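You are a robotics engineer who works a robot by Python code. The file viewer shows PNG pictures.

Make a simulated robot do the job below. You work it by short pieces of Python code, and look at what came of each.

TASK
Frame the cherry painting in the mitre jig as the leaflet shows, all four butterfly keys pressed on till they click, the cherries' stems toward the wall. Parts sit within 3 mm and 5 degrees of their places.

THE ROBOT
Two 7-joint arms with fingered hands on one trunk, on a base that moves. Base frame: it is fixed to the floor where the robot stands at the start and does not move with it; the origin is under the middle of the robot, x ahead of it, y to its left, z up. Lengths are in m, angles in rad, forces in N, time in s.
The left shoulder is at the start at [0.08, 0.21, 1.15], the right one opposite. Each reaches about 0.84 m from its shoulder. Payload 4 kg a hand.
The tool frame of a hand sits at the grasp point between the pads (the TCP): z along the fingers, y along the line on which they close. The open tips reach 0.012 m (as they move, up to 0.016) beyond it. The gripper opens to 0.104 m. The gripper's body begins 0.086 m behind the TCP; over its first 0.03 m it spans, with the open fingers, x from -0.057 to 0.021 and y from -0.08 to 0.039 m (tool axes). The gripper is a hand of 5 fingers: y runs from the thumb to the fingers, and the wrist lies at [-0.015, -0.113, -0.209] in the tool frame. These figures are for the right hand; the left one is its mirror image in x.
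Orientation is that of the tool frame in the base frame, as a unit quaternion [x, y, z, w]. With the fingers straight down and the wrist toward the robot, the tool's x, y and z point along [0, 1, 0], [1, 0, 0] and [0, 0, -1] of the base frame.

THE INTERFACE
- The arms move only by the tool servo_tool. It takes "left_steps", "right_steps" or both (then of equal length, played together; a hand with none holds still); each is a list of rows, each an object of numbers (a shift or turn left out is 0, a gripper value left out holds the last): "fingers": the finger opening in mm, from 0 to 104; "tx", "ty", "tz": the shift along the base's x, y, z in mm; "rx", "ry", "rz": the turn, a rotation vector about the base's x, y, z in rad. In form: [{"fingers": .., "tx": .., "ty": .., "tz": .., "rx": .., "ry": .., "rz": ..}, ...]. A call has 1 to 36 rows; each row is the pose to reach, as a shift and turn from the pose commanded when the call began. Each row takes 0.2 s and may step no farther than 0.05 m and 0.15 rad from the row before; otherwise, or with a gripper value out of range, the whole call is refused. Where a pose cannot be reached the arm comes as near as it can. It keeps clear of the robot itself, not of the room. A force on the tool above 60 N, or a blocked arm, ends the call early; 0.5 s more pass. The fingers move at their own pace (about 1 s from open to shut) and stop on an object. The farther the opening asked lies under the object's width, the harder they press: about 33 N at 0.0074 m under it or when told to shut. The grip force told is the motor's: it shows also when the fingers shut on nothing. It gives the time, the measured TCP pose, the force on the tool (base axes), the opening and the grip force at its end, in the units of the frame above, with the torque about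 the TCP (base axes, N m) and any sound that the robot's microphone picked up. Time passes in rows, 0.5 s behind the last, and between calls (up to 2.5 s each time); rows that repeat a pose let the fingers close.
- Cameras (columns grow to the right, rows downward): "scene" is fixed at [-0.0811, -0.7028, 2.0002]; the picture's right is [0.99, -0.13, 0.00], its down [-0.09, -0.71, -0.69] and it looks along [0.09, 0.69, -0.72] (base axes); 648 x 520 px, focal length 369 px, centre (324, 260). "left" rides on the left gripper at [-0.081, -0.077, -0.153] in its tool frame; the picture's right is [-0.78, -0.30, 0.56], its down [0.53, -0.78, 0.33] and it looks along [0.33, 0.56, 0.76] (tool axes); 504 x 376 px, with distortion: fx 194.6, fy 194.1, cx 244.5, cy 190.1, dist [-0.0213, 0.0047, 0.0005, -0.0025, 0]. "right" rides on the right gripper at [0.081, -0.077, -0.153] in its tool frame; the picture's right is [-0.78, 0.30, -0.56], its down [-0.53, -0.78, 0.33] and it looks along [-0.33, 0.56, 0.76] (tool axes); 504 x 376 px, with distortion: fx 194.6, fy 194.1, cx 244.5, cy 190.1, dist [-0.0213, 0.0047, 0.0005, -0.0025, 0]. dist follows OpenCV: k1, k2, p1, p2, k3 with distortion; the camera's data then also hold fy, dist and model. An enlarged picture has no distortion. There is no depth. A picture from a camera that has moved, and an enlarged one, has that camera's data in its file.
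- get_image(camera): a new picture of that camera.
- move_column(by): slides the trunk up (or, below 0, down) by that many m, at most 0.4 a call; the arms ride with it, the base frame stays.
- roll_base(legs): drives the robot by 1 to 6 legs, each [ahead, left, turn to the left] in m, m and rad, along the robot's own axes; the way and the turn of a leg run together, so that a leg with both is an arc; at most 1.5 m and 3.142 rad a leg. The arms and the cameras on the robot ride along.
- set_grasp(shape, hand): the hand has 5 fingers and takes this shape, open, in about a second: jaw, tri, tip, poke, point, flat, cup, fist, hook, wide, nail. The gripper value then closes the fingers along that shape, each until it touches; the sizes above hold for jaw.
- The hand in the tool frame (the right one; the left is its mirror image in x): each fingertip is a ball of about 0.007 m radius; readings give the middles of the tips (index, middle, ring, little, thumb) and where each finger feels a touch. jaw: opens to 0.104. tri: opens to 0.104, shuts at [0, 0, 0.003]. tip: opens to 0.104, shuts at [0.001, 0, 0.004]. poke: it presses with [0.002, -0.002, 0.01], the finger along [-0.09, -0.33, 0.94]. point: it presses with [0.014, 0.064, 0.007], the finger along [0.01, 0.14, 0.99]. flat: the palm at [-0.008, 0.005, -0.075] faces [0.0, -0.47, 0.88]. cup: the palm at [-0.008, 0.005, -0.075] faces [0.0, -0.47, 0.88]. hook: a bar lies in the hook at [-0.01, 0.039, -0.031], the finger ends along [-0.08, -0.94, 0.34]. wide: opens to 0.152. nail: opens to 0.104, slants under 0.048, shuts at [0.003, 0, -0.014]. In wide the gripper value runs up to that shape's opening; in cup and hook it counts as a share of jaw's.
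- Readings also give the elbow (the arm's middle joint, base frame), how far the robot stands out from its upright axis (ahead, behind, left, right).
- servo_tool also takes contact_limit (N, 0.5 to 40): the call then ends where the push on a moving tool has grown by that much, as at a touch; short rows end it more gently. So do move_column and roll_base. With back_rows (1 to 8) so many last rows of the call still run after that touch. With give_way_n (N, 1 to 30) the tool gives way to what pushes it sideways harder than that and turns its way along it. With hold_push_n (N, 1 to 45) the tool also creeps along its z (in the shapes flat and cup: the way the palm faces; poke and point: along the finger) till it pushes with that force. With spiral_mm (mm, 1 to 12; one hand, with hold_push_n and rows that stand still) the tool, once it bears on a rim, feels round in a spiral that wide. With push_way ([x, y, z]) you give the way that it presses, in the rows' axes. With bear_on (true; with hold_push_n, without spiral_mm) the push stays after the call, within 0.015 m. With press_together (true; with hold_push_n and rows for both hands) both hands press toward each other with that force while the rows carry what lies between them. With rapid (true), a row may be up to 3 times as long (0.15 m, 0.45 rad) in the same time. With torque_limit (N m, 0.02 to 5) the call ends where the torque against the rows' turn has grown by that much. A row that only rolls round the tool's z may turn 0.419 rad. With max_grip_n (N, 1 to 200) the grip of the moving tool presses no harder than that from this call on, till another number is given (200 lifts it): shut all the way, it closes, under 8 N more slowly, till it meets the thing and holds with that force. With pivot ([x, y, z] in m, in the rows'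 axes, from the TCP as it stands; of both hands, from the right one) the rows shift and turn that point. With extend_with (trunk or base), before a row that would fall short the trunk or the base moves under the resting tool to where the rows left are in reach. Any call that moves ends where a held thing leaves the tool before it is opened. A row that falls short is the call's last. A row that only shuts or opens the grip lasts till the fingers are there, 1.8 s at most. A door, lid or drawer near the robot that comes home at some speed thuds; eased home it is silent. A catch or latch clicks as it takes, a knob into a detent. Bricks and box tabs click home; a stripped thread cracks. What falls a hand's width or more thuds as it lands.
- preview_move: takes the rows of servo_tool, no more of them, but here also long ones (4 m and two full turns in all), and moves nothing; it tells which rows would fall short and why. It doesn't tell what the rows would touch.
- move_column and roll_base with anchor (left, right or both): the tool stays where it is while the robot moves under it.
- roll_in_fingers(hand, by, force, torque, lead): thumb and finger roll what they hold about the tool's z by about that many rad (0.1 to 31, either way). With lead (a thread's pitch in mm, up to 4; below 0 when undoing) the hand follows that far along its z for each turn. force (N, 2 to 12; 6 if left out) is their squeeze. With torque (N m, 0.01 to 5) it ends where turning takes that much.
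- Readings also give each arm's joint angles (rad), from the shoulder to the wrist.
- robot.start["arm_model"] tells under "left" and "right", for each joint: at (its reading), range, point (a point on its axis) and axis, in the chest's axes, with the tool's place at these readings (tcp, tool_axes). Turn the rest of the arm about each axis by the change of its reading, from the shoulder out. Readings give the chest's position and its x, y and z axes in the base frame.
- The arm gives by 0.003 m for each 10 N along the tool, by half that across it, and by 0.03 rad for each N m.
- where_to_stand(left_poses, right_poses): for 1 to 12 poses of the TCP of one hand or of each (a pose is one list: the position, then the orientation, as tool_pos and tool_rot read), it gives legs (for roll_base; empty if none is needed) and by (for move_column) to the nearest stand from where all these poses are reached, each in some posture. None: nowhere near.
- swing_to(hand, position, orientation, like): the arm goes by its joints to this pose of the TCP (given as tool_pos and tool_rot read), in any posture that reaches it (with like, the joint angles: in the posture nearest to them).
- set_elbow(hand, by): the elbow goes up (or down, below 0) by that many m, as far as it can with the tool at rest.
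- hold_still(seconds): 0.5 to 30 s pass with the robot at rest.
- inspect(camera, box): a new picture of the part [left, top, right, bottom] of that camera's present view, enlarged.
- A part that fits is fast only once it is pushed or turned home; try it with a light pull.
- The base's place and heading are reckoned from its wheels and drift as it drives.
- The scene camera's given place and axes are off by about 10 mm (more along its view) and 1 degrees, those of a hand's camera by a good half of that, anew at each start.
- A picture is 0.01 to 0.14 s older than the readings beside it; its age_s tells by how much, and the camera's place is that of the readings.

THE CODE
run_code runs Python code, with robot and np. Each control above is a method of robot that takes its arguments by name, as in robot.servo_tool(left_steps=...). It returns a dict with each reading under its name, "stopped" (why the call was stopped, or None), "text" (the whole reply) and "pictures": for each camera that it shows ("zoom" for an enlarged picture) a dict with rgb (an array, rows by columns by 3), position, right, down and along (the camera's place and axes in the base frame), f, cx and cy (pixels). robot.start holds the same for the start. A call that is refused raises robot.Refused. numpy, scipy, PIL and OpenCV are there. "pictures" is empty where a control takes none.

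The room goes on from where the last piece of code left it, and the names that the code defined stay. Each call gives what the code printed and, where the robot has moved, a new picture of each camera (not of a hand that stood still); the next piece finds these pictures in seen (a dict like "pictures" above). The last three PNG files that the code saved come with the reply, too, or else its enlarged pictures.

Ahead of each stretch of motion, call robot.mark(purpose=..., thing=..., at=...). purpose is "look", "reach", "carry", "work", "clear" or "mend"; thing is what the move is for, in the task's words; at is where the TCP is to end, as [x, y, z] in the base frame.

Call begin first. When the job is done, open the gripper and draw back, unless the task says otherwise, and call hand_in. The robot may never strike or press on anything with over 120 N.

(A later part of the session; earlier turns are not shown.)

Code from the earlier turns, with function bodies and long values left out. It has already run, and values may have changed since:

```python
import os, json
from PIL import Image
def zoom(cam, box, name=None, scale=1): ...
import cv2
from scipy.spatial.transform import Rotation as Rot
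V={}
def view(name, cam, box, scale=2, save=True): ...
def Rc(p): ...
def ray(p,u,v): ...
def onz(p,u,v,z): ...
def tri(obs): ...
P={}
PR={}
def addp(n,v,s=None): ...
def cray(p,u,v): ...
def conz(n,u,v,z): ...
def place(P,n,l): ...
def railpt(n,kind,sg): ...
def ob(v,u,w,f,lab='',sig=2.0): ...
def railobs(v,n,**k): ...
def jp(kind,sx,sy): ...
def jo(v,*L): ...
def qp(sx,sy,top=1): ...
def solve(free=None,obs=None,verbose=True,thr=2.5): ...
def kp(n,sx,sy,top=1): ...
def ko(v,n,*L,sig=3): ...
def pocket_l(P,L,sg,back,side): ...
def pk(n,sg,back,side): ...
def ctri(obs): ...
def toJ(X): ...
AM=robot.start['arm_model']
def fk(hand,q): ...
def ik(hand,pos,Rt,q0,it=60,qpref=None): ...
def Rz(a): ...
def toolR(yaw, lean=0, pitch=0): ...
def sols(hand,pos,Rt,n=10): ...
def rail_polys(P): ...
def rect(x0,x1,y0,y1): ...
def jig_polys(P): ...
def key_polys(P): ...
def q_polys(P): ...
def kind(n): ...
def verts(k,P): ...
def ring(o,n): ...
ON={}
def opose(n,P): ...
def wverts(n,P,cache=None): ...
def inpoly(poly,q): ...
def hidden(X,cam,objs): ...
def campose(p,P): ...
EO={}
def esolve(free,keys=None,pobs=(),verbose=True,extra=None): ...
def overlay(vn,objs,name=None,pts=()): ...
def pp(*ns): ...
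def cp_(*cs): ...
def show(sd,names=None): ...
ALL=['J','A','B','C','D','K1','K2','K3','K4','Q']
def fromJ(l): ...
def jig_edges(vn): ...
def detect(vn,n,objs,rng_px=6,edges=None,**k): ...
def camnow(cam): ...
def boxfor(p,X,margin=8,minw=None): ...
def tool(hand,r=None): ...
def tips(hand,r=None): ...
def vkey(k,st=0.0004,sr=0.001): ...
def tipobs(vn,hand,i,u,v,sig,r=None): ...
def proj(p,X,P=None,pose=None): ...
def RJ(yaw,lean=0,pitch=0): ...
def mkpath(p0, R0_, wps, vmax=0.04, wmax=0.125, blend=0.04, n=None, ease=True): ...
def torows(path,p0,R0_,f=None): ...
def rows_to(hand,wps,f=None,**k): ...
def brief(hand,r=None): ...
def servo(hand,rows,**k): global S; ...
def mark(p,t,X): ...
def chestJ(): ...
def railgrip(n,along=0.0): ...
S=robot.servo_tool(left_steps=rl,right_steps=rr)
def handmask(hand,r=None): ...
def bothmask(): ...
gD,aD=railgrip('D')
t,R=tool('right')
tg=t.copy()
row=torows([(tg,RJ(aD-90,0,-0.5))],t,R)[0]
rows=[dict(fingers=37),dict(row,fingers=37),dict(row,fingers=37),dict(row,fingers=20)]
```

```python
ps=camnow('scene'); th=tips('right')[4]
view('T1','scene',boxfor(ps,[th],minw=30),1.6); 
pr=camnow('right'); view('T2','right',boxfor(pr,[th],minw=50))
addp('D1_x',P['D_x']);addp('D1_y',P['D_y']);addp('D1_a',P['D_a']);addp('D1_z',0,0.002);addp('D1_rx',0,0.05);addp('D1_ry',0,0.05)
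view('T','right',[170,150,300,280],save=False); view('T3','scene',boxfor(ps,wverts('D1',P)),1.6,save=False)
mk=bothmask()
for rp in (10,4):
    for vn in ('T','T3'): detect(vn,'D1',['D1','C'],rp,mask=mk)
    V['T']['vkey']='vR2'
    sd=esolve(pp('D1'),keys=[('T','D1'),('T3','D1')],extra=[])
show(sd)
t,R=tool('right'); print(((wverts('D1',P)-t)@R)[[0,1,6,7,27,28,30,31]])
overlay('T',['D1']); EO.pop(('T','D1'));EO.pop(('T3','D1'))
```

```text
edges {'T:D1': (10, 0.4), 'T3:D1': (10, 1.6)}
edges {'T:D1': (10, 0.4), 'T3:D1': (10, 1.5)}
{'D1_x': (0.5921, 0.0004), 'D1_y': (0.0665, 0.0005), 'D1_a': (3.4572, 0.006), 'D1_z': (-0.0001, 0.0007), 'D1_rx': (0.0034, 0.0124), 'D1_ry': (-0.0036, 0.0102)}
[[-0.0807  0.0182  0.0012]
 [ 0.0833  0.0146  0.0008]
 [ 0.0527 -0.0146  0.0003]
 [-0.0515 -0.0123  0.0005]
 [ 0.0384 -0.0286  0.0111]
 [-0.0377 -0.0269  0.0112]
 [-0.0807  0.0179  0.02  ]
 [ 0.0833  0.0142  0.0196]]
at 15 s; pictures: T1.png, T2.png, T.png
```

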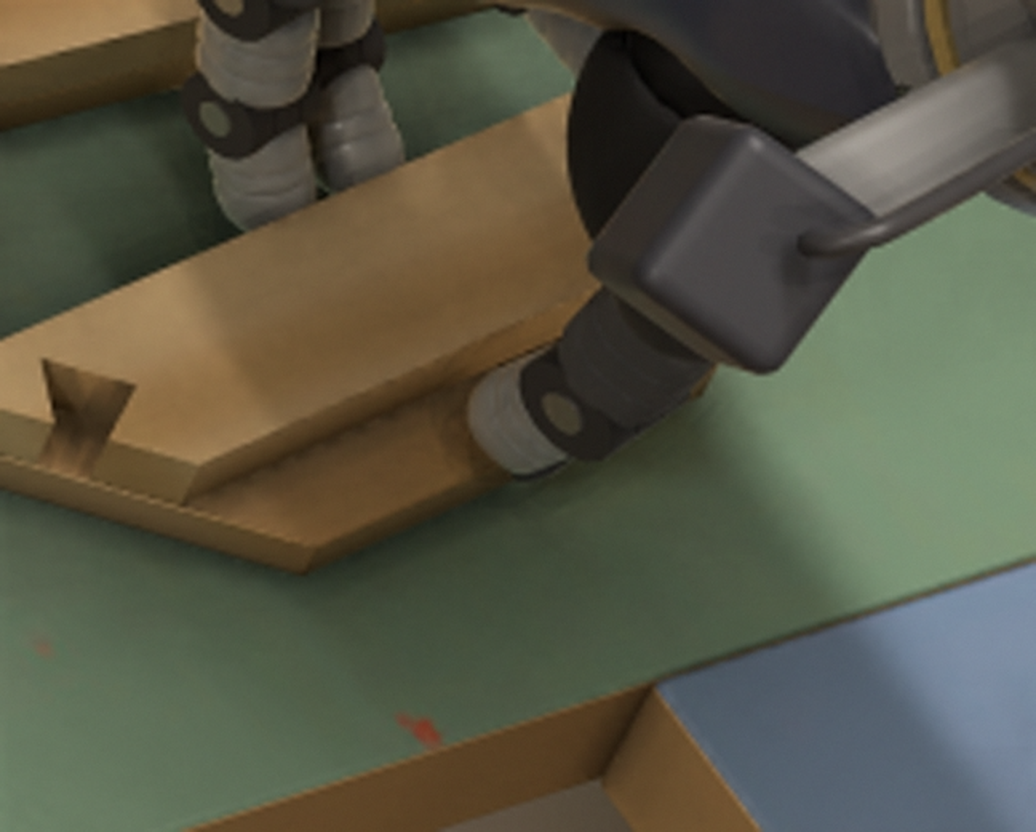

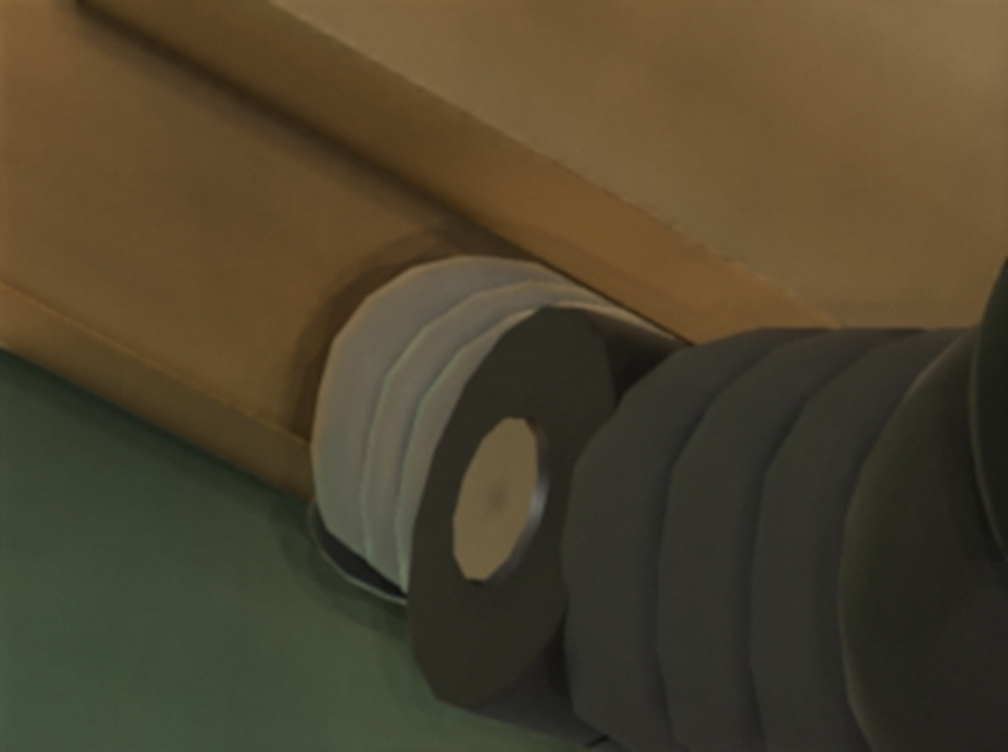

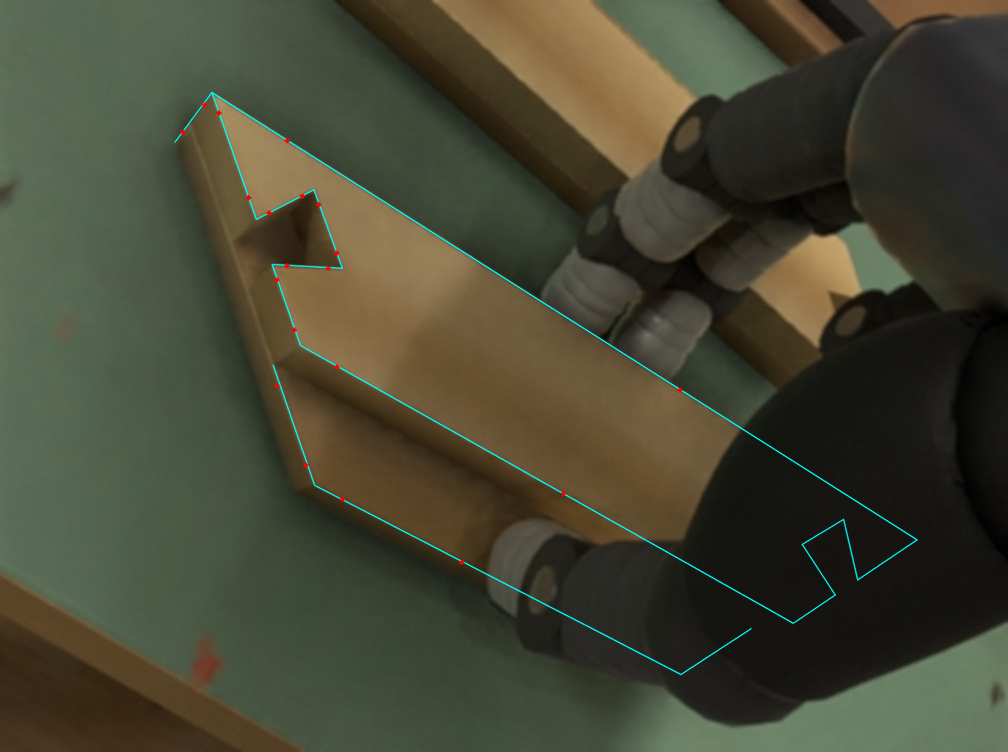

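```python
tl=tips('left')
view('T1','right',boxfor(pr,tl[[0,1,4]],minw=50),save=False); V['T1']['vkey']='vR2'
overlay('T1',[],pts=[(x,0.007) for x in tl[[0,1,4]]])
pl=camnow('left'); view('T2','left',boxfor(pl,tl[[4]],minw=50),save=False); overlay('T2',[],pts=[(x,0.007) for x in tl[[4]]])
```

```text
at 15 s; pictures: T1.png, T2.png
```

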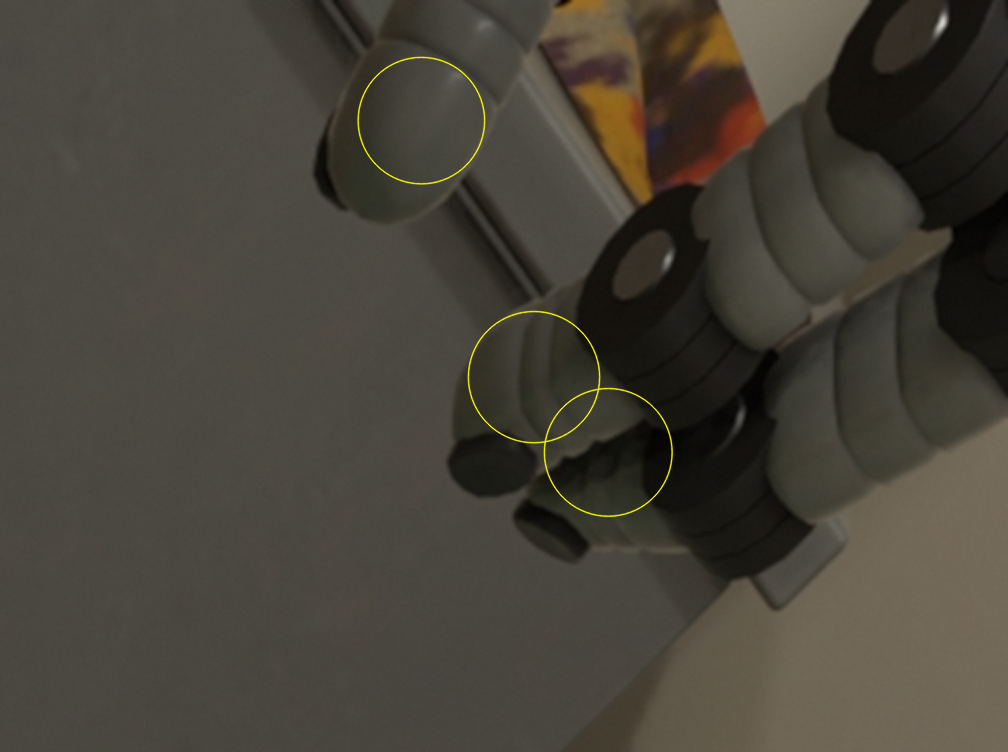

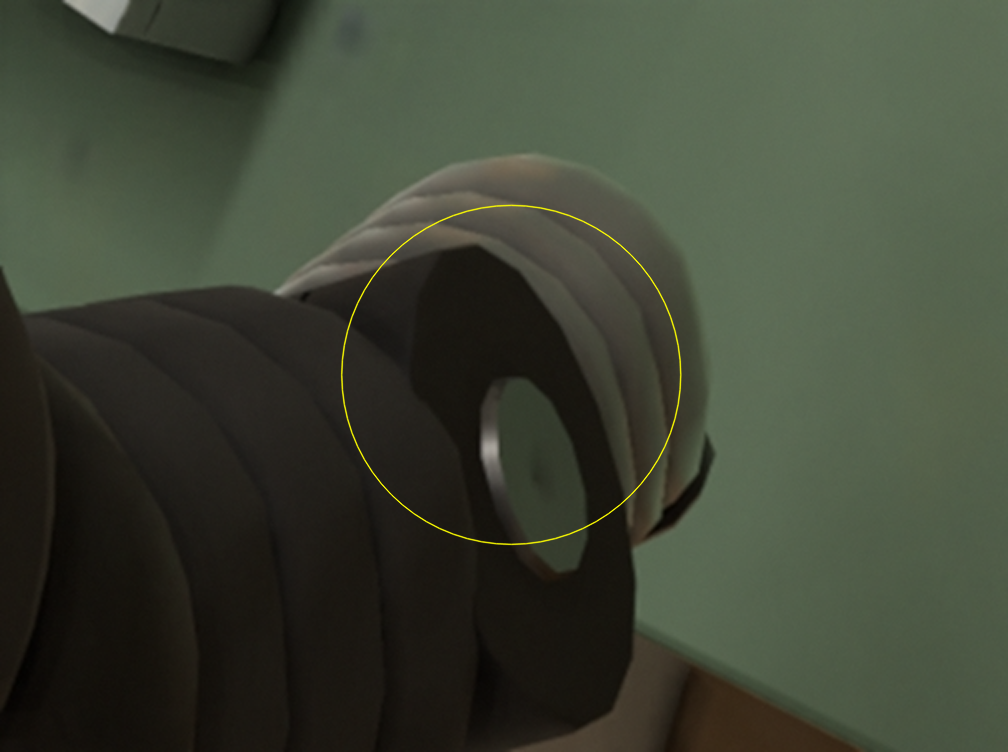

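```python
t,R=tool('right'); tg=t.copy(); tg[2]=P['zt']+0.0205
mark('mend','first frame rail',tg)
row=torows([(tg,RJ(aD-90,0,2.2))],t,R)[0]
rows=[dict(fingers=37),dict(row,fingers=37),dict(row,fingers=37),dict(row,fingers=20)]
servo('right',rows,max_grip_n=12)
print('tips z',tips('right')[:,2]-P['zt'])
```

```text
right stop: None | J [-0.0077 -0.243   0.0185] yaw 94.92 z [ 0.01  -0.043 -0.999] F [0.9, 0.2, -0.3] M [0.0, 0.0, 0.01] w 0.0256 gf 12.0 t 17.5
    right_fingertips: [[0.008, 0.0218, 0.0035], [-0.0089, 0.022, 0.0051], [-0.0259, -0.0069, -0.06], [-0.0356, -0.0067, -0.066], [0.0001, -0.0188, 0.0033]]
    right_touch: [[0.0083, 0.017, 0.0041], [-0.0092, 0.0175, 0.004], -, -, [0.0, -0.0139, 0.0024]]
    right_joint angles: [-0.618, 1.244, 1.944, 1.686, -1.007, -1.84, -2.855]
    right_elbow: [0.4981, 0.2041, 1.1198]
    right joints allow a turn about the tool's z of: [2.443, -0.349]
tips z [0.0141 0.0125 0.0789 0.085  0.0161]
at 17 s; pictures: scene, right
```

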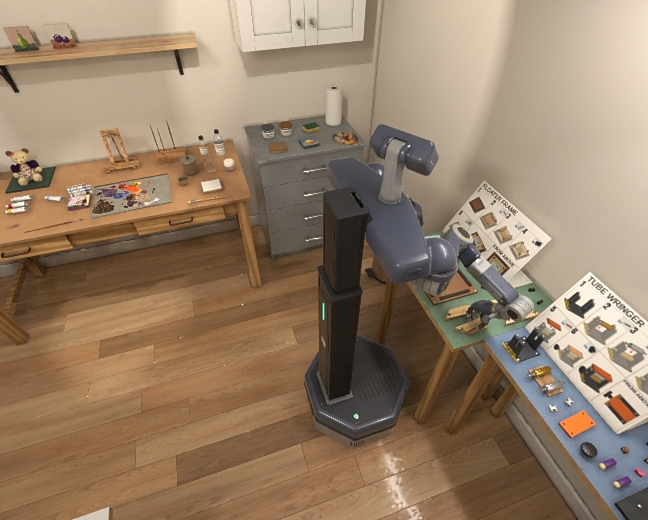

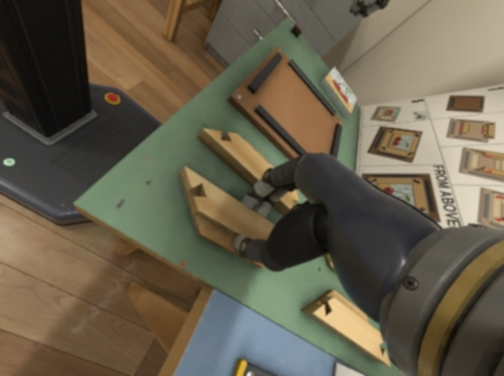

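```python
src4=r'''
VC=[100]
def setpose(n,t,R,free=True):
    a=np.arctan2(R[1,0],R[0,0]); w=Rot.from_matrix(Rz(-a)@R).as_rotvec()
    addp(n+'_x',t[0]);addp(n+'_y',t[1]);addp(n+'_a',a); ON.pop(n,None)
    addp(n+'_z',t[2]-P['zt'],0.004);addp(n+'_rx',w[0],0.08);addp(n+'_ry',w[1],0.05)
def setflat(n,x,y,a,on='jig'):
    for k in ('z','rx','ry'): P.pop(f'{n}_{k}',None); PR.pop(f'{n}_{k}',None)
    addp(n+'_x',x);addp(n+'_y',y);addp(n+'_a',a); ON[n]=on
def snap(spec,fitobjs,static,rngs=(12,4),verbose=True,st=0.0007):
    # spec: list of (camera, points to frame); fits the objects and a small correction of each camera's pose
    VC[0]+=1; k=VC[0]; names=[]; full={}; vk=set()
    for i,(cam,X) in enumerate(spec):
        if cam not in full: full[cam]=camnow(cam)
        vn=f'{cam[0].upper()}{k}{"abcdefghijk"[i]}'
        box=X if isinstance(X,list) and np.ndim(X)==1 else boxfor(full[cam],X,margin=5)
        view(vn,cam,box,1.6 if cam=='scene' else 2,save=False); names.append(vn)
        if cam!='scene': V[vn]['vkey']=f'v{cam[0]}{k}'; vk.add(V[vn]['vkey'])
    for v in vk: vkey(v,st,0.002)
    mk=bothmask(); objs=list(fitobjs)+list(static)
    for it,rp in enumerate(rngs):
        for vn in names:
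            for n in objs: detect(vn,n,objs,rp if (n in fitobjs and V[vn]['cam']!='scene') else min(rp,6),mask=mk)
        sd=esolve(pp(*fitobjs)+cp_(*vk),keys=[(vn,n) for vn in names for n in objs],verbose=verbose and it==len(rngs)-1,extra=[])
    for n in fitobjs:
        t,R=opose(n,P); print(n,'J(mm)',(toJ(t)*1000).round(2),'ang %.2f'%((np.degrees(P[n+'_a']-P['J_a'])+180)%360-180),'tilt',np.degrees([P.get(n+'_rx',0),P.get(n+'_ry',0)]).round(2),'sd',[round(float(sd[q])*1000,2) for q in pp(n)])
    for v in vk: print(v,(np.array([P[q] for q in cp_(v)])*1000).round(2))
    import glob
    for f in glob.glob('*_zoom.png'): os.remove(f)
    return names
def inhand(hand,n):
    t,R=tool(hand); o,Ro=opose(n,P); return R.T@(o-t),R.T@Ro
def heldpose(hand,G):
    t,R=tool(hand); return t+R@G[0],R@G[1]
def tool_for(G,o,Ro):
    R=Ro@G[1].T; return o-R@G[0],R
def slot(side,out=0,dz=0,roll=0):
    a={'far':90,'near':-90,'left':180,'right':0}[side]; R=Rz(P['J_a']+np.radians(a))
    return fromJ((0,0,P['JH']+dz))-R[:,1]*(P['L']/2+out), R@Rot.from_rotvec([np.radians(roll),0,0]).as_matrix()
'''
exec(src4)
nm=snap([('right',[170,150,300,280])],['D1'],['C','J'])
G=inhand('right','D1'); print(G)
tp,Rp=tool_for(G,*slot('far',dz=0.012)); t,R=tool('right')
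rows=rows_to('right',[(t+[0,0,0.05],R),(tp+[0,0,0.03],Rp),(tp,Rp)],blend=0.025,vmax=0.03)
print(len(rows),robot.preview_move(right_steps=rows)['text'])
mark('carry','first frame rail to the far side of the jig',tp)
servo('right',rows)
```

```text
edges {'R101a:D1': (10, 0.3), 'R101a:C': (6, 1.1)}
D1 J(mm) [  -9.67 -227.42    0.85] ang -174.50 tilt [0.54 0.15] sd [0.65, 0.65, 5.69, 0.86, 12.55, 10.39]
vr101 [ 0.17  0.08 -0.05 -0.18 -0.02 -0.62]
(array([0.0007, 0.0165, 0.017 ]), array([[ 0.9999, -0.0099, -0.0031],
       [-0.01  , -0.9994, -0.0339],
       [-0.0027,  0.0339, -0.9994]]))
19 right hand would fall short: row 12 (row 12: the arm would meet the robot's body; short by 0.007 m and 0.035 rad; another posture of the arm reaches the last pose; with extend_with the robot looks for a place from which the rows are in reach)
right fingertips at the last pose, as now bent (base frame): [[0.64, 0.315, 0.838], [0.645, 0.299, 0.838], [0.621, 0.278, 0.903], [0.624, 0.267, 0.909], [0.603, 0.3, 0.84]]
right stop: stopped in row 5 (right hand): the held thing left the tool; the commanded pose is now the measured one | J [-0.0042 -0.2341  0.0662] yaw 91.09 z [ 0.008 -0.045 -0.999] F [-0.2, -0.3, 0.0] M [0.0, -0.01, 0.02] w 0.0198 gf 0.1 t 19.2
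    right_fingertips: [[0.0091, 0.0165, 0.0039], [-0.0094, 0.0172, 0.0045], [-0.0243, -0.0076, -0.0552], [-0.0358, -0.0081, -0.0607], [-0.0004, -0.0185, 0.003]]
    right_joint angles: [-0.677, 1.297, 1.834, 1.792, -1.012, -1.941, -2.751]
    right_elbow: [0.4832, 0.2178, 1.1338]
    right joints allow a turn about the tool's z of: [1.571, -0.349]
    stopped in row 5 (right hand): the held thing left the tool; the commanded pose is now the measured one
at 19 s; pictures: scene, right, 084_zoom.png
```

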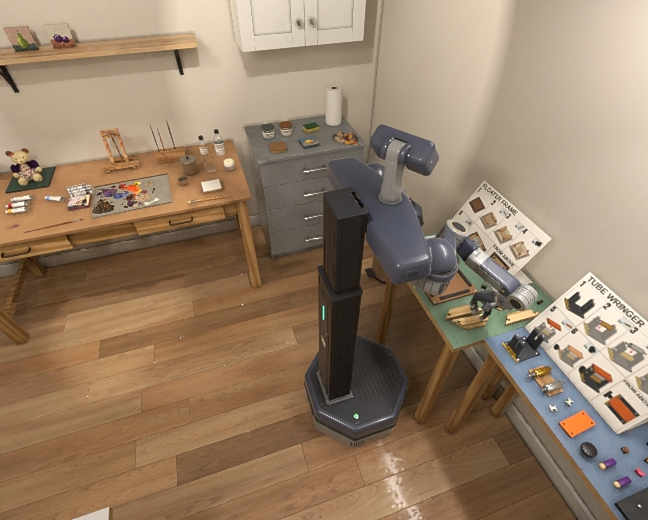

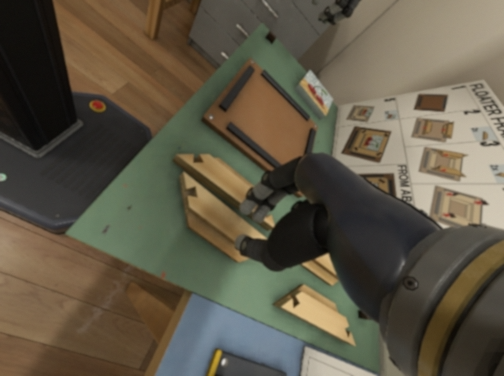

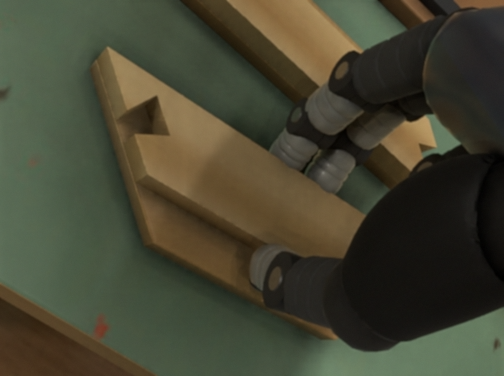

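```python
view('T1','right',[160,135,310,280]); ps=camnow('scene'); view('T2','scene',[440,295,500,343],1.6); view('T3','left',[290,0,400,70])
```

```text
at 19 s; pictures: T1.png, T2.png, T3.png
```

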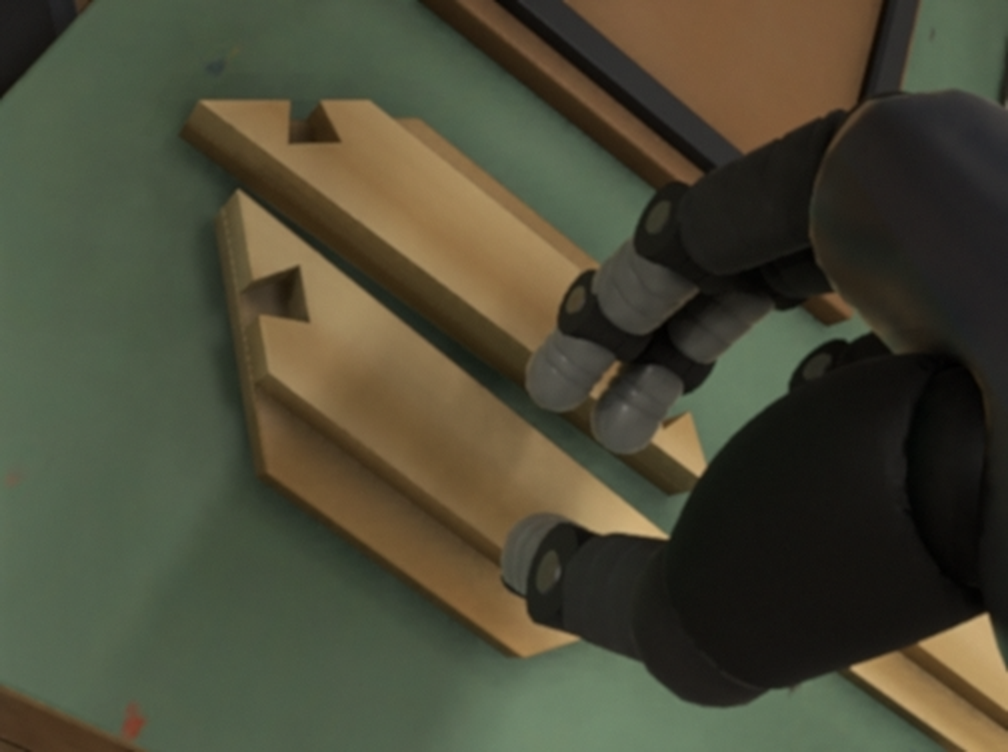

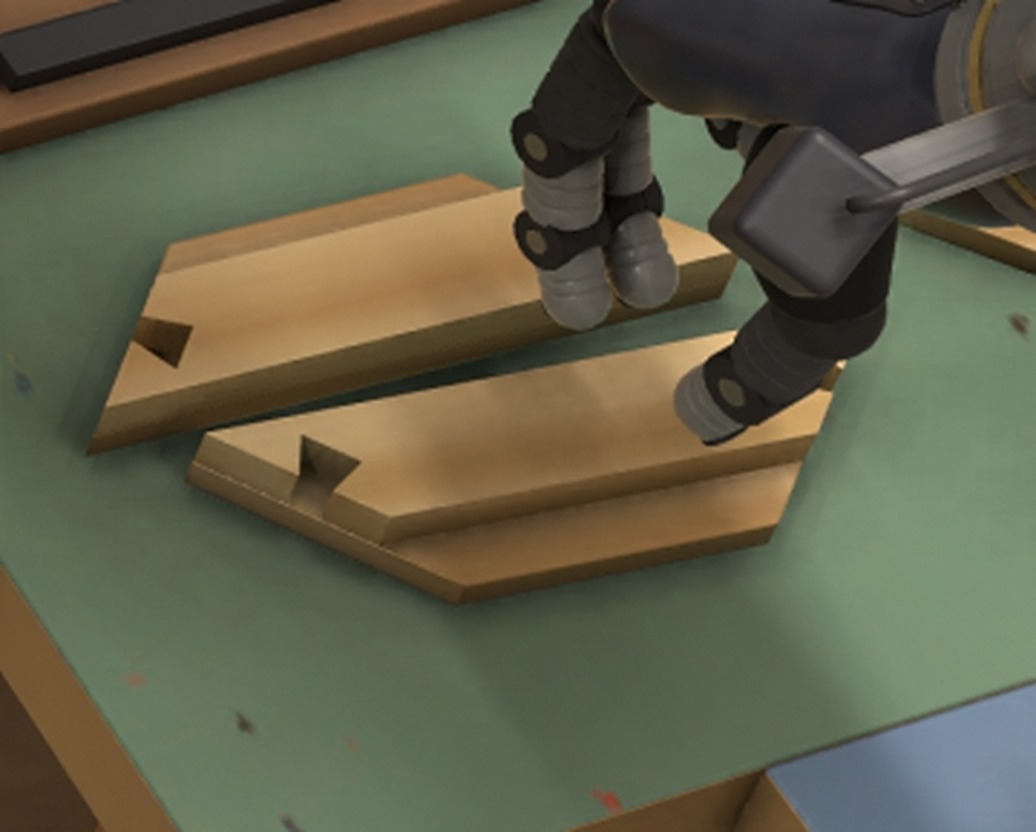

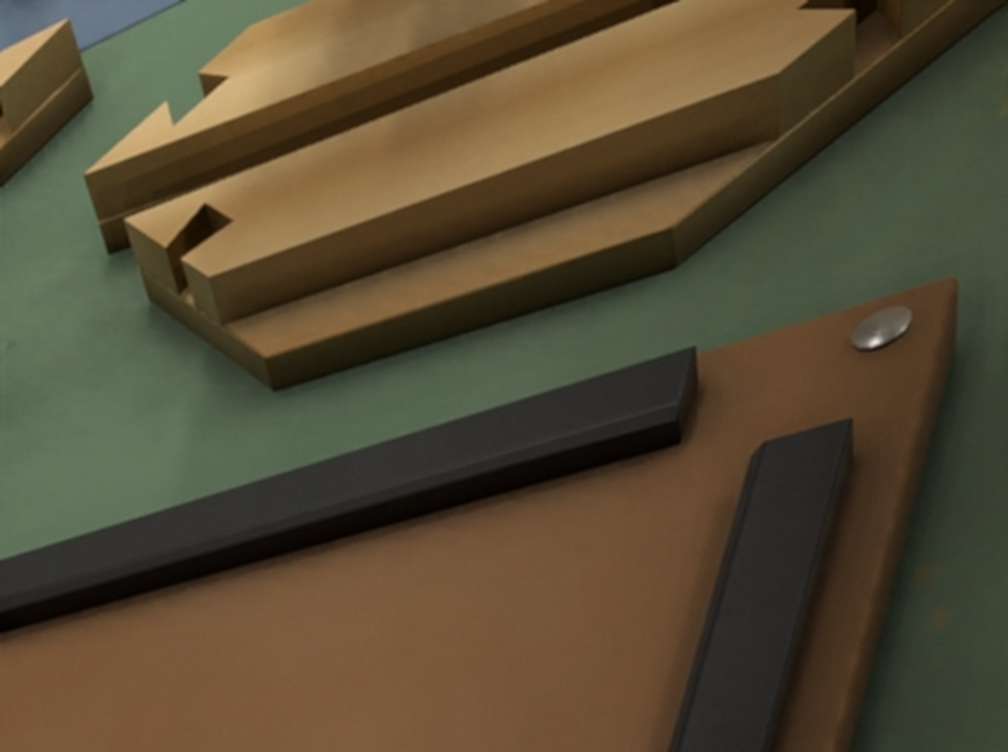

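```python
def cray(p,u,v):
    o,d=ray(p,u,v); t,R=campose(p,P); return t, R@np.linalg.solve(Rc(p),d)
a=conz('T1',238,190,P['zt']+P['H']); b=conz('T1',660,534,P['zt']+P['H']); ang=np.arctan2(*(a-b)[1::-1]); c=a-np.array([np.cos(ang),np.sin(ang),0])*P['L']/2
setflat('D2',c[0],c[1],ang,'table'); setflat('C2',P['C_x'],P['C_y'],P['C_a'],'table')
nm=snap([('right',[160,135,310,280]),('scene',[440,295,500,343]),('left',[290,0,400,70])],['D2','C2'],['J','A','B'])
print(toJ([P['C_x'],P['C_y'],0]),np.degrees(P['C_a']-P['J_a']))
overlay(nm[0],['D2','C2','J'],'T1')
print(S['text'])
```

```text
edges {'R102a:D2': (10, 0.2), 'R102a:C2': (10, 0.1), 'R102a:J': (6, 0.9), 'S102b:D2': (11, 0.2), 'S102b:C2': (13, 0.2), 'S102b:J': (3, 0.8), 'L102c:D2': (7, 0.3), 'L102c:C2': (12, 0.2), 'L102c:J': (8, 0.5), 'L102c:B': (2, 0.4)}
D2 J(mm) [  -2.5  -207.62    0.  ] ang 174.15 tilt [0. 0.] sd [0.1, 0.07, 1.3]
C2 J(mm) [ -19.71 -189.83    0.  ] ang -2.55 tilt [0. 0.] sd [0.09, 0.06, 1.17]
vr102 [-0.07  1.2   0.21  2.77  0.08  0.24]
vl102 [ 0.65 -0.48 -0.15  0.41 -0.23 -0.55]
[-0.0197 -0.1898 -0.8009] -2.5926782905789203
time_s: 19.2
left_tool_pos: [0.4568, 0.5227, 0.9197]
left_tool_rot: [0.881, 0.473, 0.0, 0.001]
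left_ft_force: [0.7, -0.6, 0.5]
left_moment: [-0.01, 0.02, -0.01]
left_grip_width: 0.0302
left_finger_force: 0.1
left_shape: tri
left_fingertips: [[-0.0087, 0.0218, 0.004], [0.0088, 0.0216, 0.0039], [0.0253, -0.0069, -0.0552], [0.0356, -0.008, -0.0619], [0.0002, -0.0222, 0.0031]]
left_joint angles: [1.848, 0.546, -1.302, 2.112, 1.182, -1.738, -0.773]
left_elbow: [0.1403, 0.5188, 0.9483]
right_tool_pos: [0.6008, 0.0598, 0.8671]
right_tool_rot: [-0.111, 0.994, -0.022, 0.006]
right_ft_force: [-0.2, -0.3, 0.0]
right_moment: [0.0, -0.01, 0.02]
right_grip_width: 0.0198
right_finger_force: 0.1
right_shape: tri
right_fingertips: [[0.0091, 0.0165, 0.0039], [-0.0094, 0.0172, 0.0045], [-0.0243, -0.0076, -0.0552], [-0.0358, -0.0081, -0.0607], [-0.0004, -0.0185, 0.003]]
right_joint angles: [-0.677, 1.297, 1.834, 1.792, -1.012, -1.941, -2.751]
right_elbow: [0.4832, 0.2178, 1.1338]
right joints allow a turn about the tool's z of: [1.571, -0.349]
trunk travel left (down, up): [-0.583, 0.257]
robot x, y, heading: [0.1947, 0.172, 0.203]
stands out: [0.437, 0.27, 0.434, 0.352]
chest position: [0.196, 0.1714, 1.2089]
chest axes: [[0.979, 0.2038, -0.0021], [-0.2038, 0.979, -0.0004], [0.002, 0.0008, 1.0]]
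stopped in row 5 (right hand): the held thing left the tool; the commanded pose is now the measured one
at 19 s; pictures: T1.png
```

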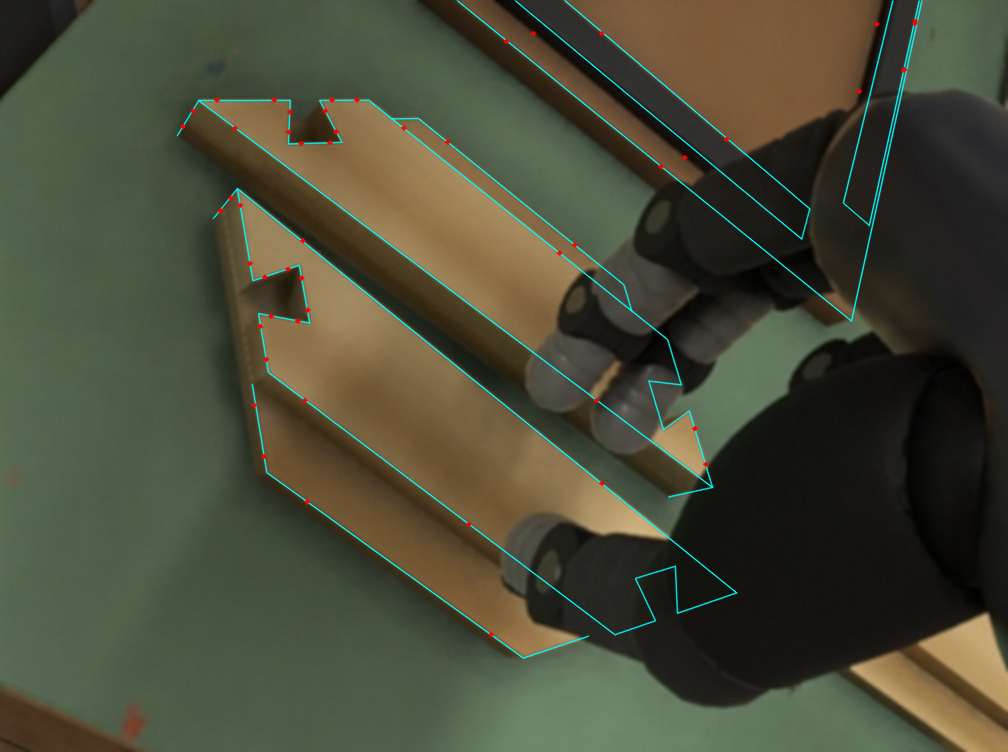

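```python
# tool pose from a camera record
Tc={}
for h in ('left','right'):
    p=camnow(h); t,R=tool(h); U,_,Vt=np.linalg.svd(Rc(p)); Tc[h]=(R.T@(p['position']-t),R.T@(U@Vt))
def tool_from_view(vn):
    p=V[vn]; a,B=Tc[p['cam']]; R=p['_R']@B.T; return p['position']-R@a,R
t,R=tool_from_view('R101a'); print(toJ(t))
tp=np.array([[0.008,0.0218,0.0035],[-0.0089,0.022,0.0051],[0.0001,-0.0188,0.0033]])@R.T+t
tc=np.array([[0.0083,0.017,0.0041],[-0.0092,0.0175,0.004],[0,-0.0139,0.0024]])@R.T+t
V['R101a']['scale']=2
overlay('R101a',['D1'],'T1',pts=[(x,0.007) for x in tp]+[(x,0.0005) for x in tc])
im=Image.open('T1.png').crop((400,180,800,680)).resize((800,1000),Image.LANCZOS); im.save('T1.png')
o,Ro=opose('D1',P); print((tp-o)@Ro,(tc-o)@Ro)
tr=tips('right'); pl=camnow('left'); print(proj(pl,tr))
view('T2','scene',boxfor(ps,tr[[0,1,4]],minw=25),1.6,save=False); overlay('T2',[],pts=[(x,0.007) for x in tr[[0,1,4]]])
view('T3','right',boxfor(camnow('right'),tr[[0,1,4]],margin=12),save=False); overlay('T3',[],pts=[(x,0.007) for x in tr[[0,1,4]]])
```

```text
[-0.0075 -0.2419  0.0203]
[[ 0.007  -0.0069  0.0151]
 [-0.0099 -0.007   0.0136]
 [-0.0006  0.0337  0.0166]] [[ 0.0073 -0.0021  0.0147]
 [-0.0102 -0.0025  0.0148]
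 [-0.0008  0.0288  0.0174]]
[[341.5241 -37.2817]
 [330.0639 -30.5562]
 [315.3257 -82.4465]
 [307.1868 -82.2854]
 [339.7989 -49.8825]]
at 19 s; pictures: T1.png, T2.png, T3.png
```

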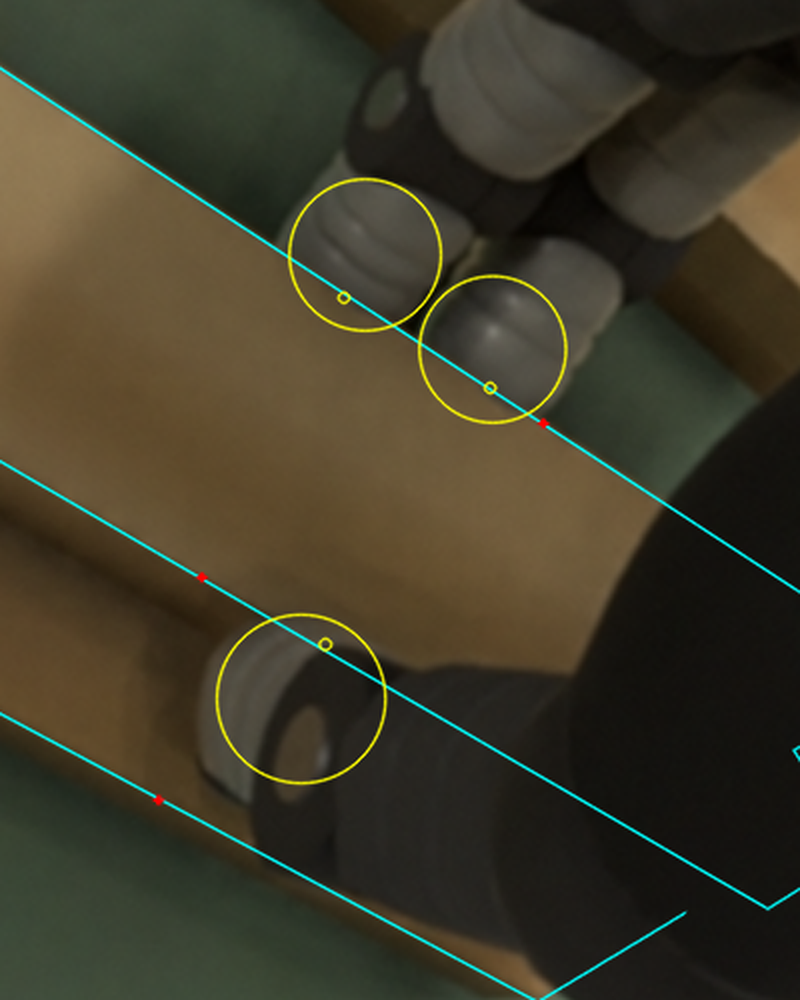

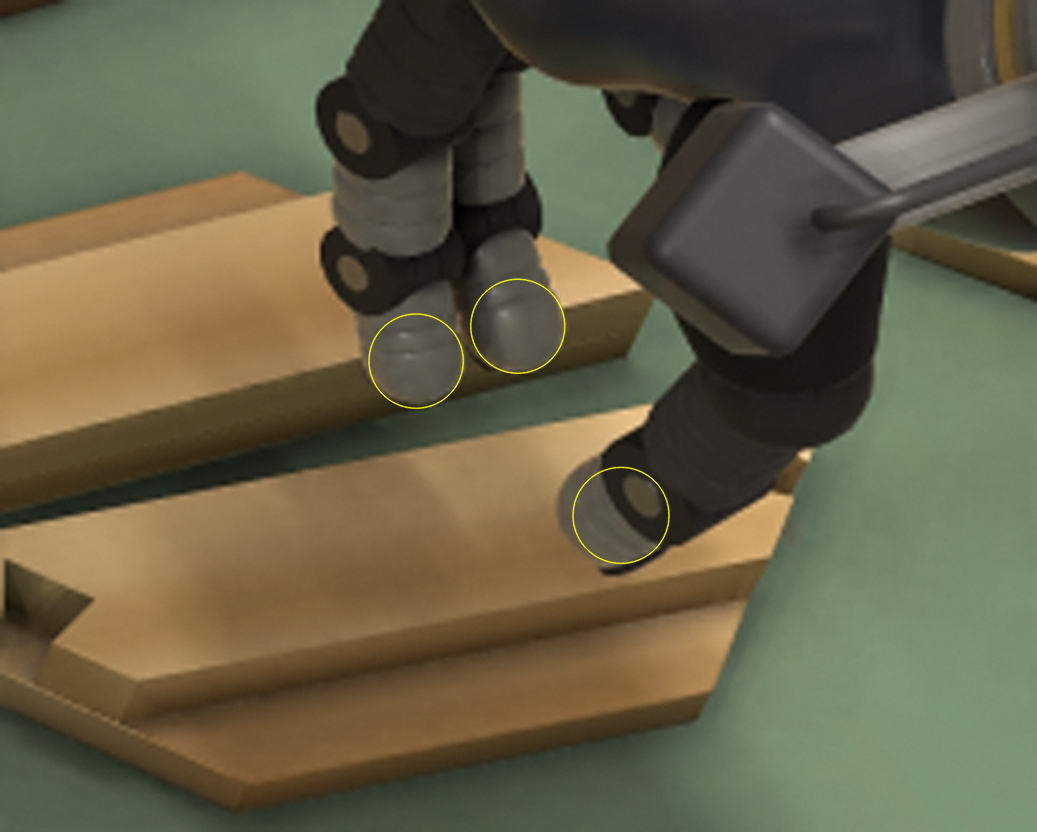

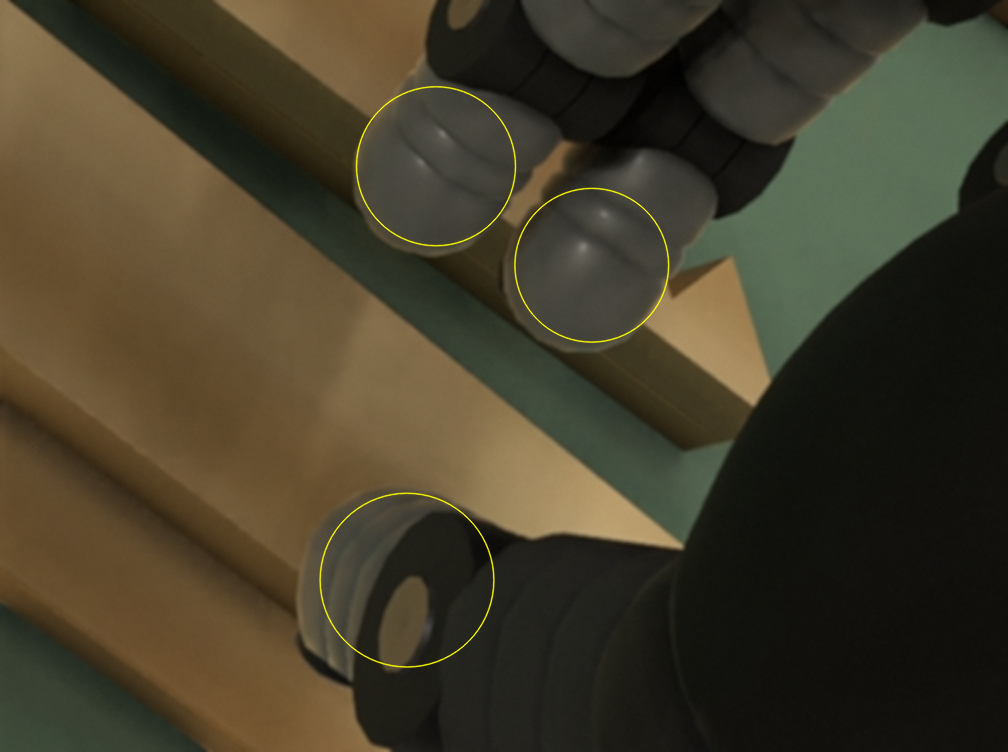

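```python
for h in ('left','right'):
    p=robot.start['pictures'][h]; t,R=tool(h,robot.start); U,_,Vt=np.linalg.svd(Rc(p)); new=(R.T@(p['position']-t),R.T@(U@Vt)); print(h,new[0],Tc[h][0]); Tc[h]=new
p=camnow('right'); V['T']=p; campose(p,P); print('now',toJ(tool_from_view('T')[0]),toJ(tool('right')[0]))
for vn in ('R10','R20','R101a'): print(vn,toJ(tool_from_view(vn)[0]))
def selfmotion(hand,q,sgn,n=60):
    q=np.array(q,float); p0,R0_,_,_=fk(hand,q); out=[]; prev=None; rg=AM[hand]['range']; AM[hand]['range']=[[-9,9]]*7
    for k in range(n):
        p,R,pts,axs=fk(hand,q); Jm=np.vstack([np.cross(axs,p-pts).T,axs.T]); nv=np.linalg.svd(Jm)[2][-1]
        if prev is None: nv*=sgn*np.sign(nv[2])
        elif nv@prev<0: nv=-nv
        prev=nv; q,e=ik(hand,p0,R0_,q+0.12*nv); out.append((q.copy(),fk(hand,q)[2][3]))
    AM[hand]['range']=rg; return out
for dz in (0,0.04,0.10):
    q=np.array(S['right_joint angles']); p,R,_,_=fk('right',q); q,e=ik('right',p-[0,0,dz],R,q); print('dz',dz)
    for q,el in selfmotion('right',q,-1,48)[::4]: print(q.round(2),(el+chestJ()+[0,0,dz]).round(2))
```

```text
left [-0.0797 -0.0759 -0.1517] [-0.0794 -0.076  -0.1527]
right [ 0.0804 -0.076  -0.1522] [ 0.0816 -0.0773 -0.1529]
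now [-0.0053 -0.2361  0.0667] [-0.0042 -0.2341  0.0662]
R10 [ 0.0463 -0.0944  0.2968]
R20 [-0.0093 -0.2428  0.0601]
R101a [-0.0084 -0.2439  0.0208]
dz 0
[-0.69  1.24  1.79  1.79 -0.95 -1.99 -2.71] [-0.09 -0.06  0.31]
[-0.73  1.    1.61  1.79 -0.67 -2.16 -2.53] [-0.12 -0.07  0.25]
[-0.71  0.79  1.44  1.79 -0.36 -2.27 -2.3 ] [-0.15 -0.1   0.2 ]
[-0.65  0.61  1.24  1.79 -0.06 -2.31 -2.06] [-0.18 -0.14  0.16]
[-0.51  0.47  0.99  1.79  0.22 -2.29 -1.84] [-0.2  -0.18  0.14]
[-0.29  0.37  0.68  1.79  0.43 -2.25 -1.68] [-0.21 -0.22  0.12]
[-0.02  0.32  0.34  1.79  0.59 -2.2  -1.56] [-0.22 -0.25  0.12]
[ 0.27  0.3  -0.01  1.79  0.71 -2.14 -1.48] [-0.23 -0.27  0.12]
[ 0.56  0.32 -0.36  1.79  0.82 -2.08 -1.4 ] [-0.24 -0.3   0.12]
[ 0.84  0.37 -0.71  1.79  0.94 -2.   -1.32] [-0.25 -0.33  0.12]
[ 1.07  0.49 -1.04  1.79  1.09 -1.87 -1.24] [-0.25 -0.38  0.14]
[ 1.22  0.69 -1.33  1.79  1.28 -1.67 -1.16] [-0.25 -0.44  0.17]
dz 0.04
[-0.69  1.17  1.87  1.72 -0.87 -1.91 -2.72] [-0.1  -0.06  0.34]
[-0.75  0.94  1.69  1.72 -0.59 -2.07 -2.53] [-0.13 -0.07  0.27]
[-0.76  0.73  1.52  1.72 -0.29 -2.16 -2.3 ] [-0.17 -0.1   0.22]
[-0.7   0.53  1.31  1.72  0.01 -2.19 -2.07] [-0.2  -0.14  0.19]
[-0.56  0.38  1.03  1.72  0.27 -2.16 -1.87] [-0.22 -0.19  0.17]
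[-0.32  0.29  0.7   1.72  0.44 -2.12 -1.73] [-0.24 -0.22  0.16]
[-0.03  0.24  0.35  1.72  0.56 -2.08 -1.64] [-0.25 -0.25  0.15]
[ 0.27  0.23 -0.    1.72  0.66 -2.04 -1.58] [-0.25 -0.27  0.15]
[ 0.57  0.24 -0.36  1.72  0.74 -1.99 -1.52] [-0.26 -0.29  0.15]
[ 0.86  0.29 -0.71  1.72  0.84 -1.93 -1.45] [-0.26 -0.32  0.16]
[ 1.11  0.39 -1.06  1.72  0.98 -1.82 -1.37] [-0.27 -0.36  0.17]
[ 1.26  0.58 -1.36  1.72  1.17 -1.65 -1.27] [-0.27 -0.41  0.19]
dz 0.1
[-0.67  1.07  1.97  1.59 -0.78 -1.78 -2.72] [-0.1  -0.07  0.37]
[-0.76  0.85  1.79  1.59 -0.49 -1.92 -2.53] [-0.15 -0.08  0.31]
[-0.8   0.63  1.6   1.59 -0.19 -1.99 -2.3 ] [-0.19 -0.11  0.27]
[-0.76  0.43  1.37  1.59  0.1  -2.   -2.08] [-0.23 -0.16  0.23]
[-0.6   0.28  1.06  1.59  0.32 -1.97 -1.91] [-0.25 -0.2   0.22]
[-0.34  0.2   0.71  1.59  0.46 -1.93 -1.81] [-0.26 -0.23  0.21]
[-0.04  0.17  0.35  1.59  0.54 -1.9  -1.75] [-0.27 -0.25  0.21]
[ 0.27  0.16 -0.    1.59  0.61 -1.87 -1.71] [-0.27 -0.26  0.21]
[ 0.58  0.17 -0.36  1.59  0.67 -1.84 -1.66] [-0.28 -0.28  0.21]
[ 0.88  0.2  -0.72  1.59  0.75 -1.8  -1.61] [-0.28 -0.3   0.21]
[ 1.14  0.28 -1.08  1.59  0.86 -1.73 -1.54] [-0.29 -0.33  0.22]
[ 1.31  0.45 -1.4   1.59  1.04 -1.58 -1.44] [-0.29 -0.38  0.24]
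at 19 s; pictures: none, as the robot has not moved
```

```python
for h in Tc: Tc[h]=(np.array([0.081 if h=='right' else -0.081,-0.0765,-0.1526]),Tc[h][1])
mark('mend','first frame rail',tool('right')[0])
S=robot.move_column(by=0.10,anchor='both'); brief('right'); brief('left')
S=robot.set_elbow(hand='right',by=-0.2); brief('right'); print(chestJ())
```

```text
right stop: None | J [-0.0053 -0.2333  0.0661] yaw 91.09 z [ 0.008 -0.045 -0.999] F [0.5, 0.3, -1.1] M [0.02, 0.02, 0.0] w 0.0202 gf 0.2 t 21.3
    right_fingertips: [[0.0091, 0.0165, 0.0039], [-0.0094, 0.0172, 0.0045], [-0.0243, -0.0076, -0.0552], [-0.0358, -0.0081, -0.0607], [-0.0004, -0.0185, 0.003]]
    right_joint angles: [-0.639, 1.136, 2.025, 1.592, -0.855, -1.728, -2.772]
    right_elbow: [0.4837, 0.1999, 1.1895]
left stop: None | J [-0.0512  0.2497  0.1185] yaw -45.18 z [ 0.001 -0.002 -1.   ] F [0.1, 0.1, -0.1] M [-0.02, -0.01, -0.01] w 0.0302 gf 0.1 t 21.3
    left_fingertips: [[-0.0087, 0.0218, 0.004], [0.0088, 0.0216, 0.0039], [0.0253, -0.0069, -0.0552], [0.0356, -0.008, -0.0619], [0.0002, -0.0222, 0.0031]]
    left_joint angles: [1.873, -0.049, -1.07, 1.939, 0.637, -1.868, -1.386]
    left_elbow: [0.2271, 0.3596, 1.0107]
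right stop: None | J [-0.0052 -0.2338  0.0666] yaw 91.10 z [ 0.006 -0.045 -0.999] F [0.5, -0.3, 0.7] M [0.03, 0.02, -0.03] w 0.0202 gf 0.1 t 23.4
    right_fingertips: [[0.0091, 0.0165, 0.0039], [-0.0094, 0.0172, 0.0045], [-0.0243, -0.0076, -0.0552], [-0.0358, -0.0081, -0.0607], [-0.0004, -0.0185, 0.003]]
    right_joint angles: [-0.51, 0.246, 0.93, 1.588, 0.382, -1.957, -1.866]
    right_elbow: [0.3498, 0.0342, 1.0131]
    right hand out of reach, approached as far as the arm can: row 1
[-0.3785 -0.0445  0.5076]
at 23 s; pictures: scene
```

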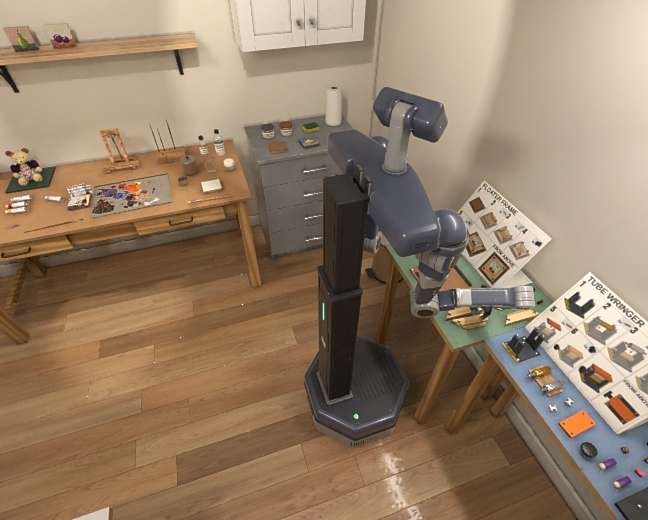

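```python
gD,aD=railgrip('D2'); Rg=RJ(aD-90,0,-0.5)
mark('mend','first frame rail',gD+[0,0,0.0195])
rows=rows_to('right',[(gD+[0,0,0.040],Rg),(gD+[0,0,0.033],Rg)],f=34,vmax=0.015,blend=0.005)
servo('right',rows)
def truetool(hand,vn):
    # the tool's pose as the fitted camera gives it
    p=V[vn]; t,R=campose(p,P); a,B=Tc[hand]
    dR=cv2.Rodrigues(np.array([P[f'{hand}_w{i}'] for i in range(3)]))[0]; dt=np.array([P[f'{hand}_t{i}'] for i in range(3)])
    Rn=R@dR.T; tn=t-Rn@dt; Rt=Rn@B.T; return tn-Rt@a,Rt
nm=snap([('right',[160,135,310,280]),('right',[200,50,350,170])],[],['D2','C2','J'],st=0.001)
t,R=truetool('right',nm[0]); o,Ro=opose('D2',P); print('tips in rail',(np.array(S['right_fingertips'])[[0,1,4]]@R.T+t-o)@Ro,toJ(t),toJ(gD))
```

```text
right stop: None | J [-0.0042 -0.2222  0.0326] yaw 84.32 z [ 0.001  0.008 -1.   ] F [0.9, -0.6, -0.5] M [0.03, -0.06, -0.01] w 0.034 gf 0.1 t 24.7
    right_fingertips: [[0.0089, 0.0235, 0.0035], [-0.0086, 0.0244, 0.0038], [-0.0243, -0.0076, -0.0552], [-0.0358, -0.0081, -0.0607], [0.0, -0.0248, 0.0027]]
    right_joint angles: [-0.576, 0.161, 0.976, 1.522, 0.506, -1.782, -1.787]
    right_elbow: [0.3281, 0.02, 1.0105]
    right joints allow a turn about the tool's z of: [3.316, -0.524]
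edges {'R103a:D2': (10, 0.2), 'R103a:C2': (11, 0.1), 'R103a:J': (6, 0.6), 'R103b:C2': (5, 0.1), 'R103b:J': (15, 0.8)}
vr103 [-0.88 -0.06 -0.34  0.78 -1.4  -2.19]
tips in rail [[ 0.0095 -0.0093  0.0298]
 [-0.008  -0.0103  0.0296]
 [ 0.0005  0.0389  0.0302]] [-0.0045 -0.2217  0.0331] [-0.004  -0.2225  0.    ]
at 25 s; pictures: scene, right, 110_zoom.png, 111_zoom.png
```

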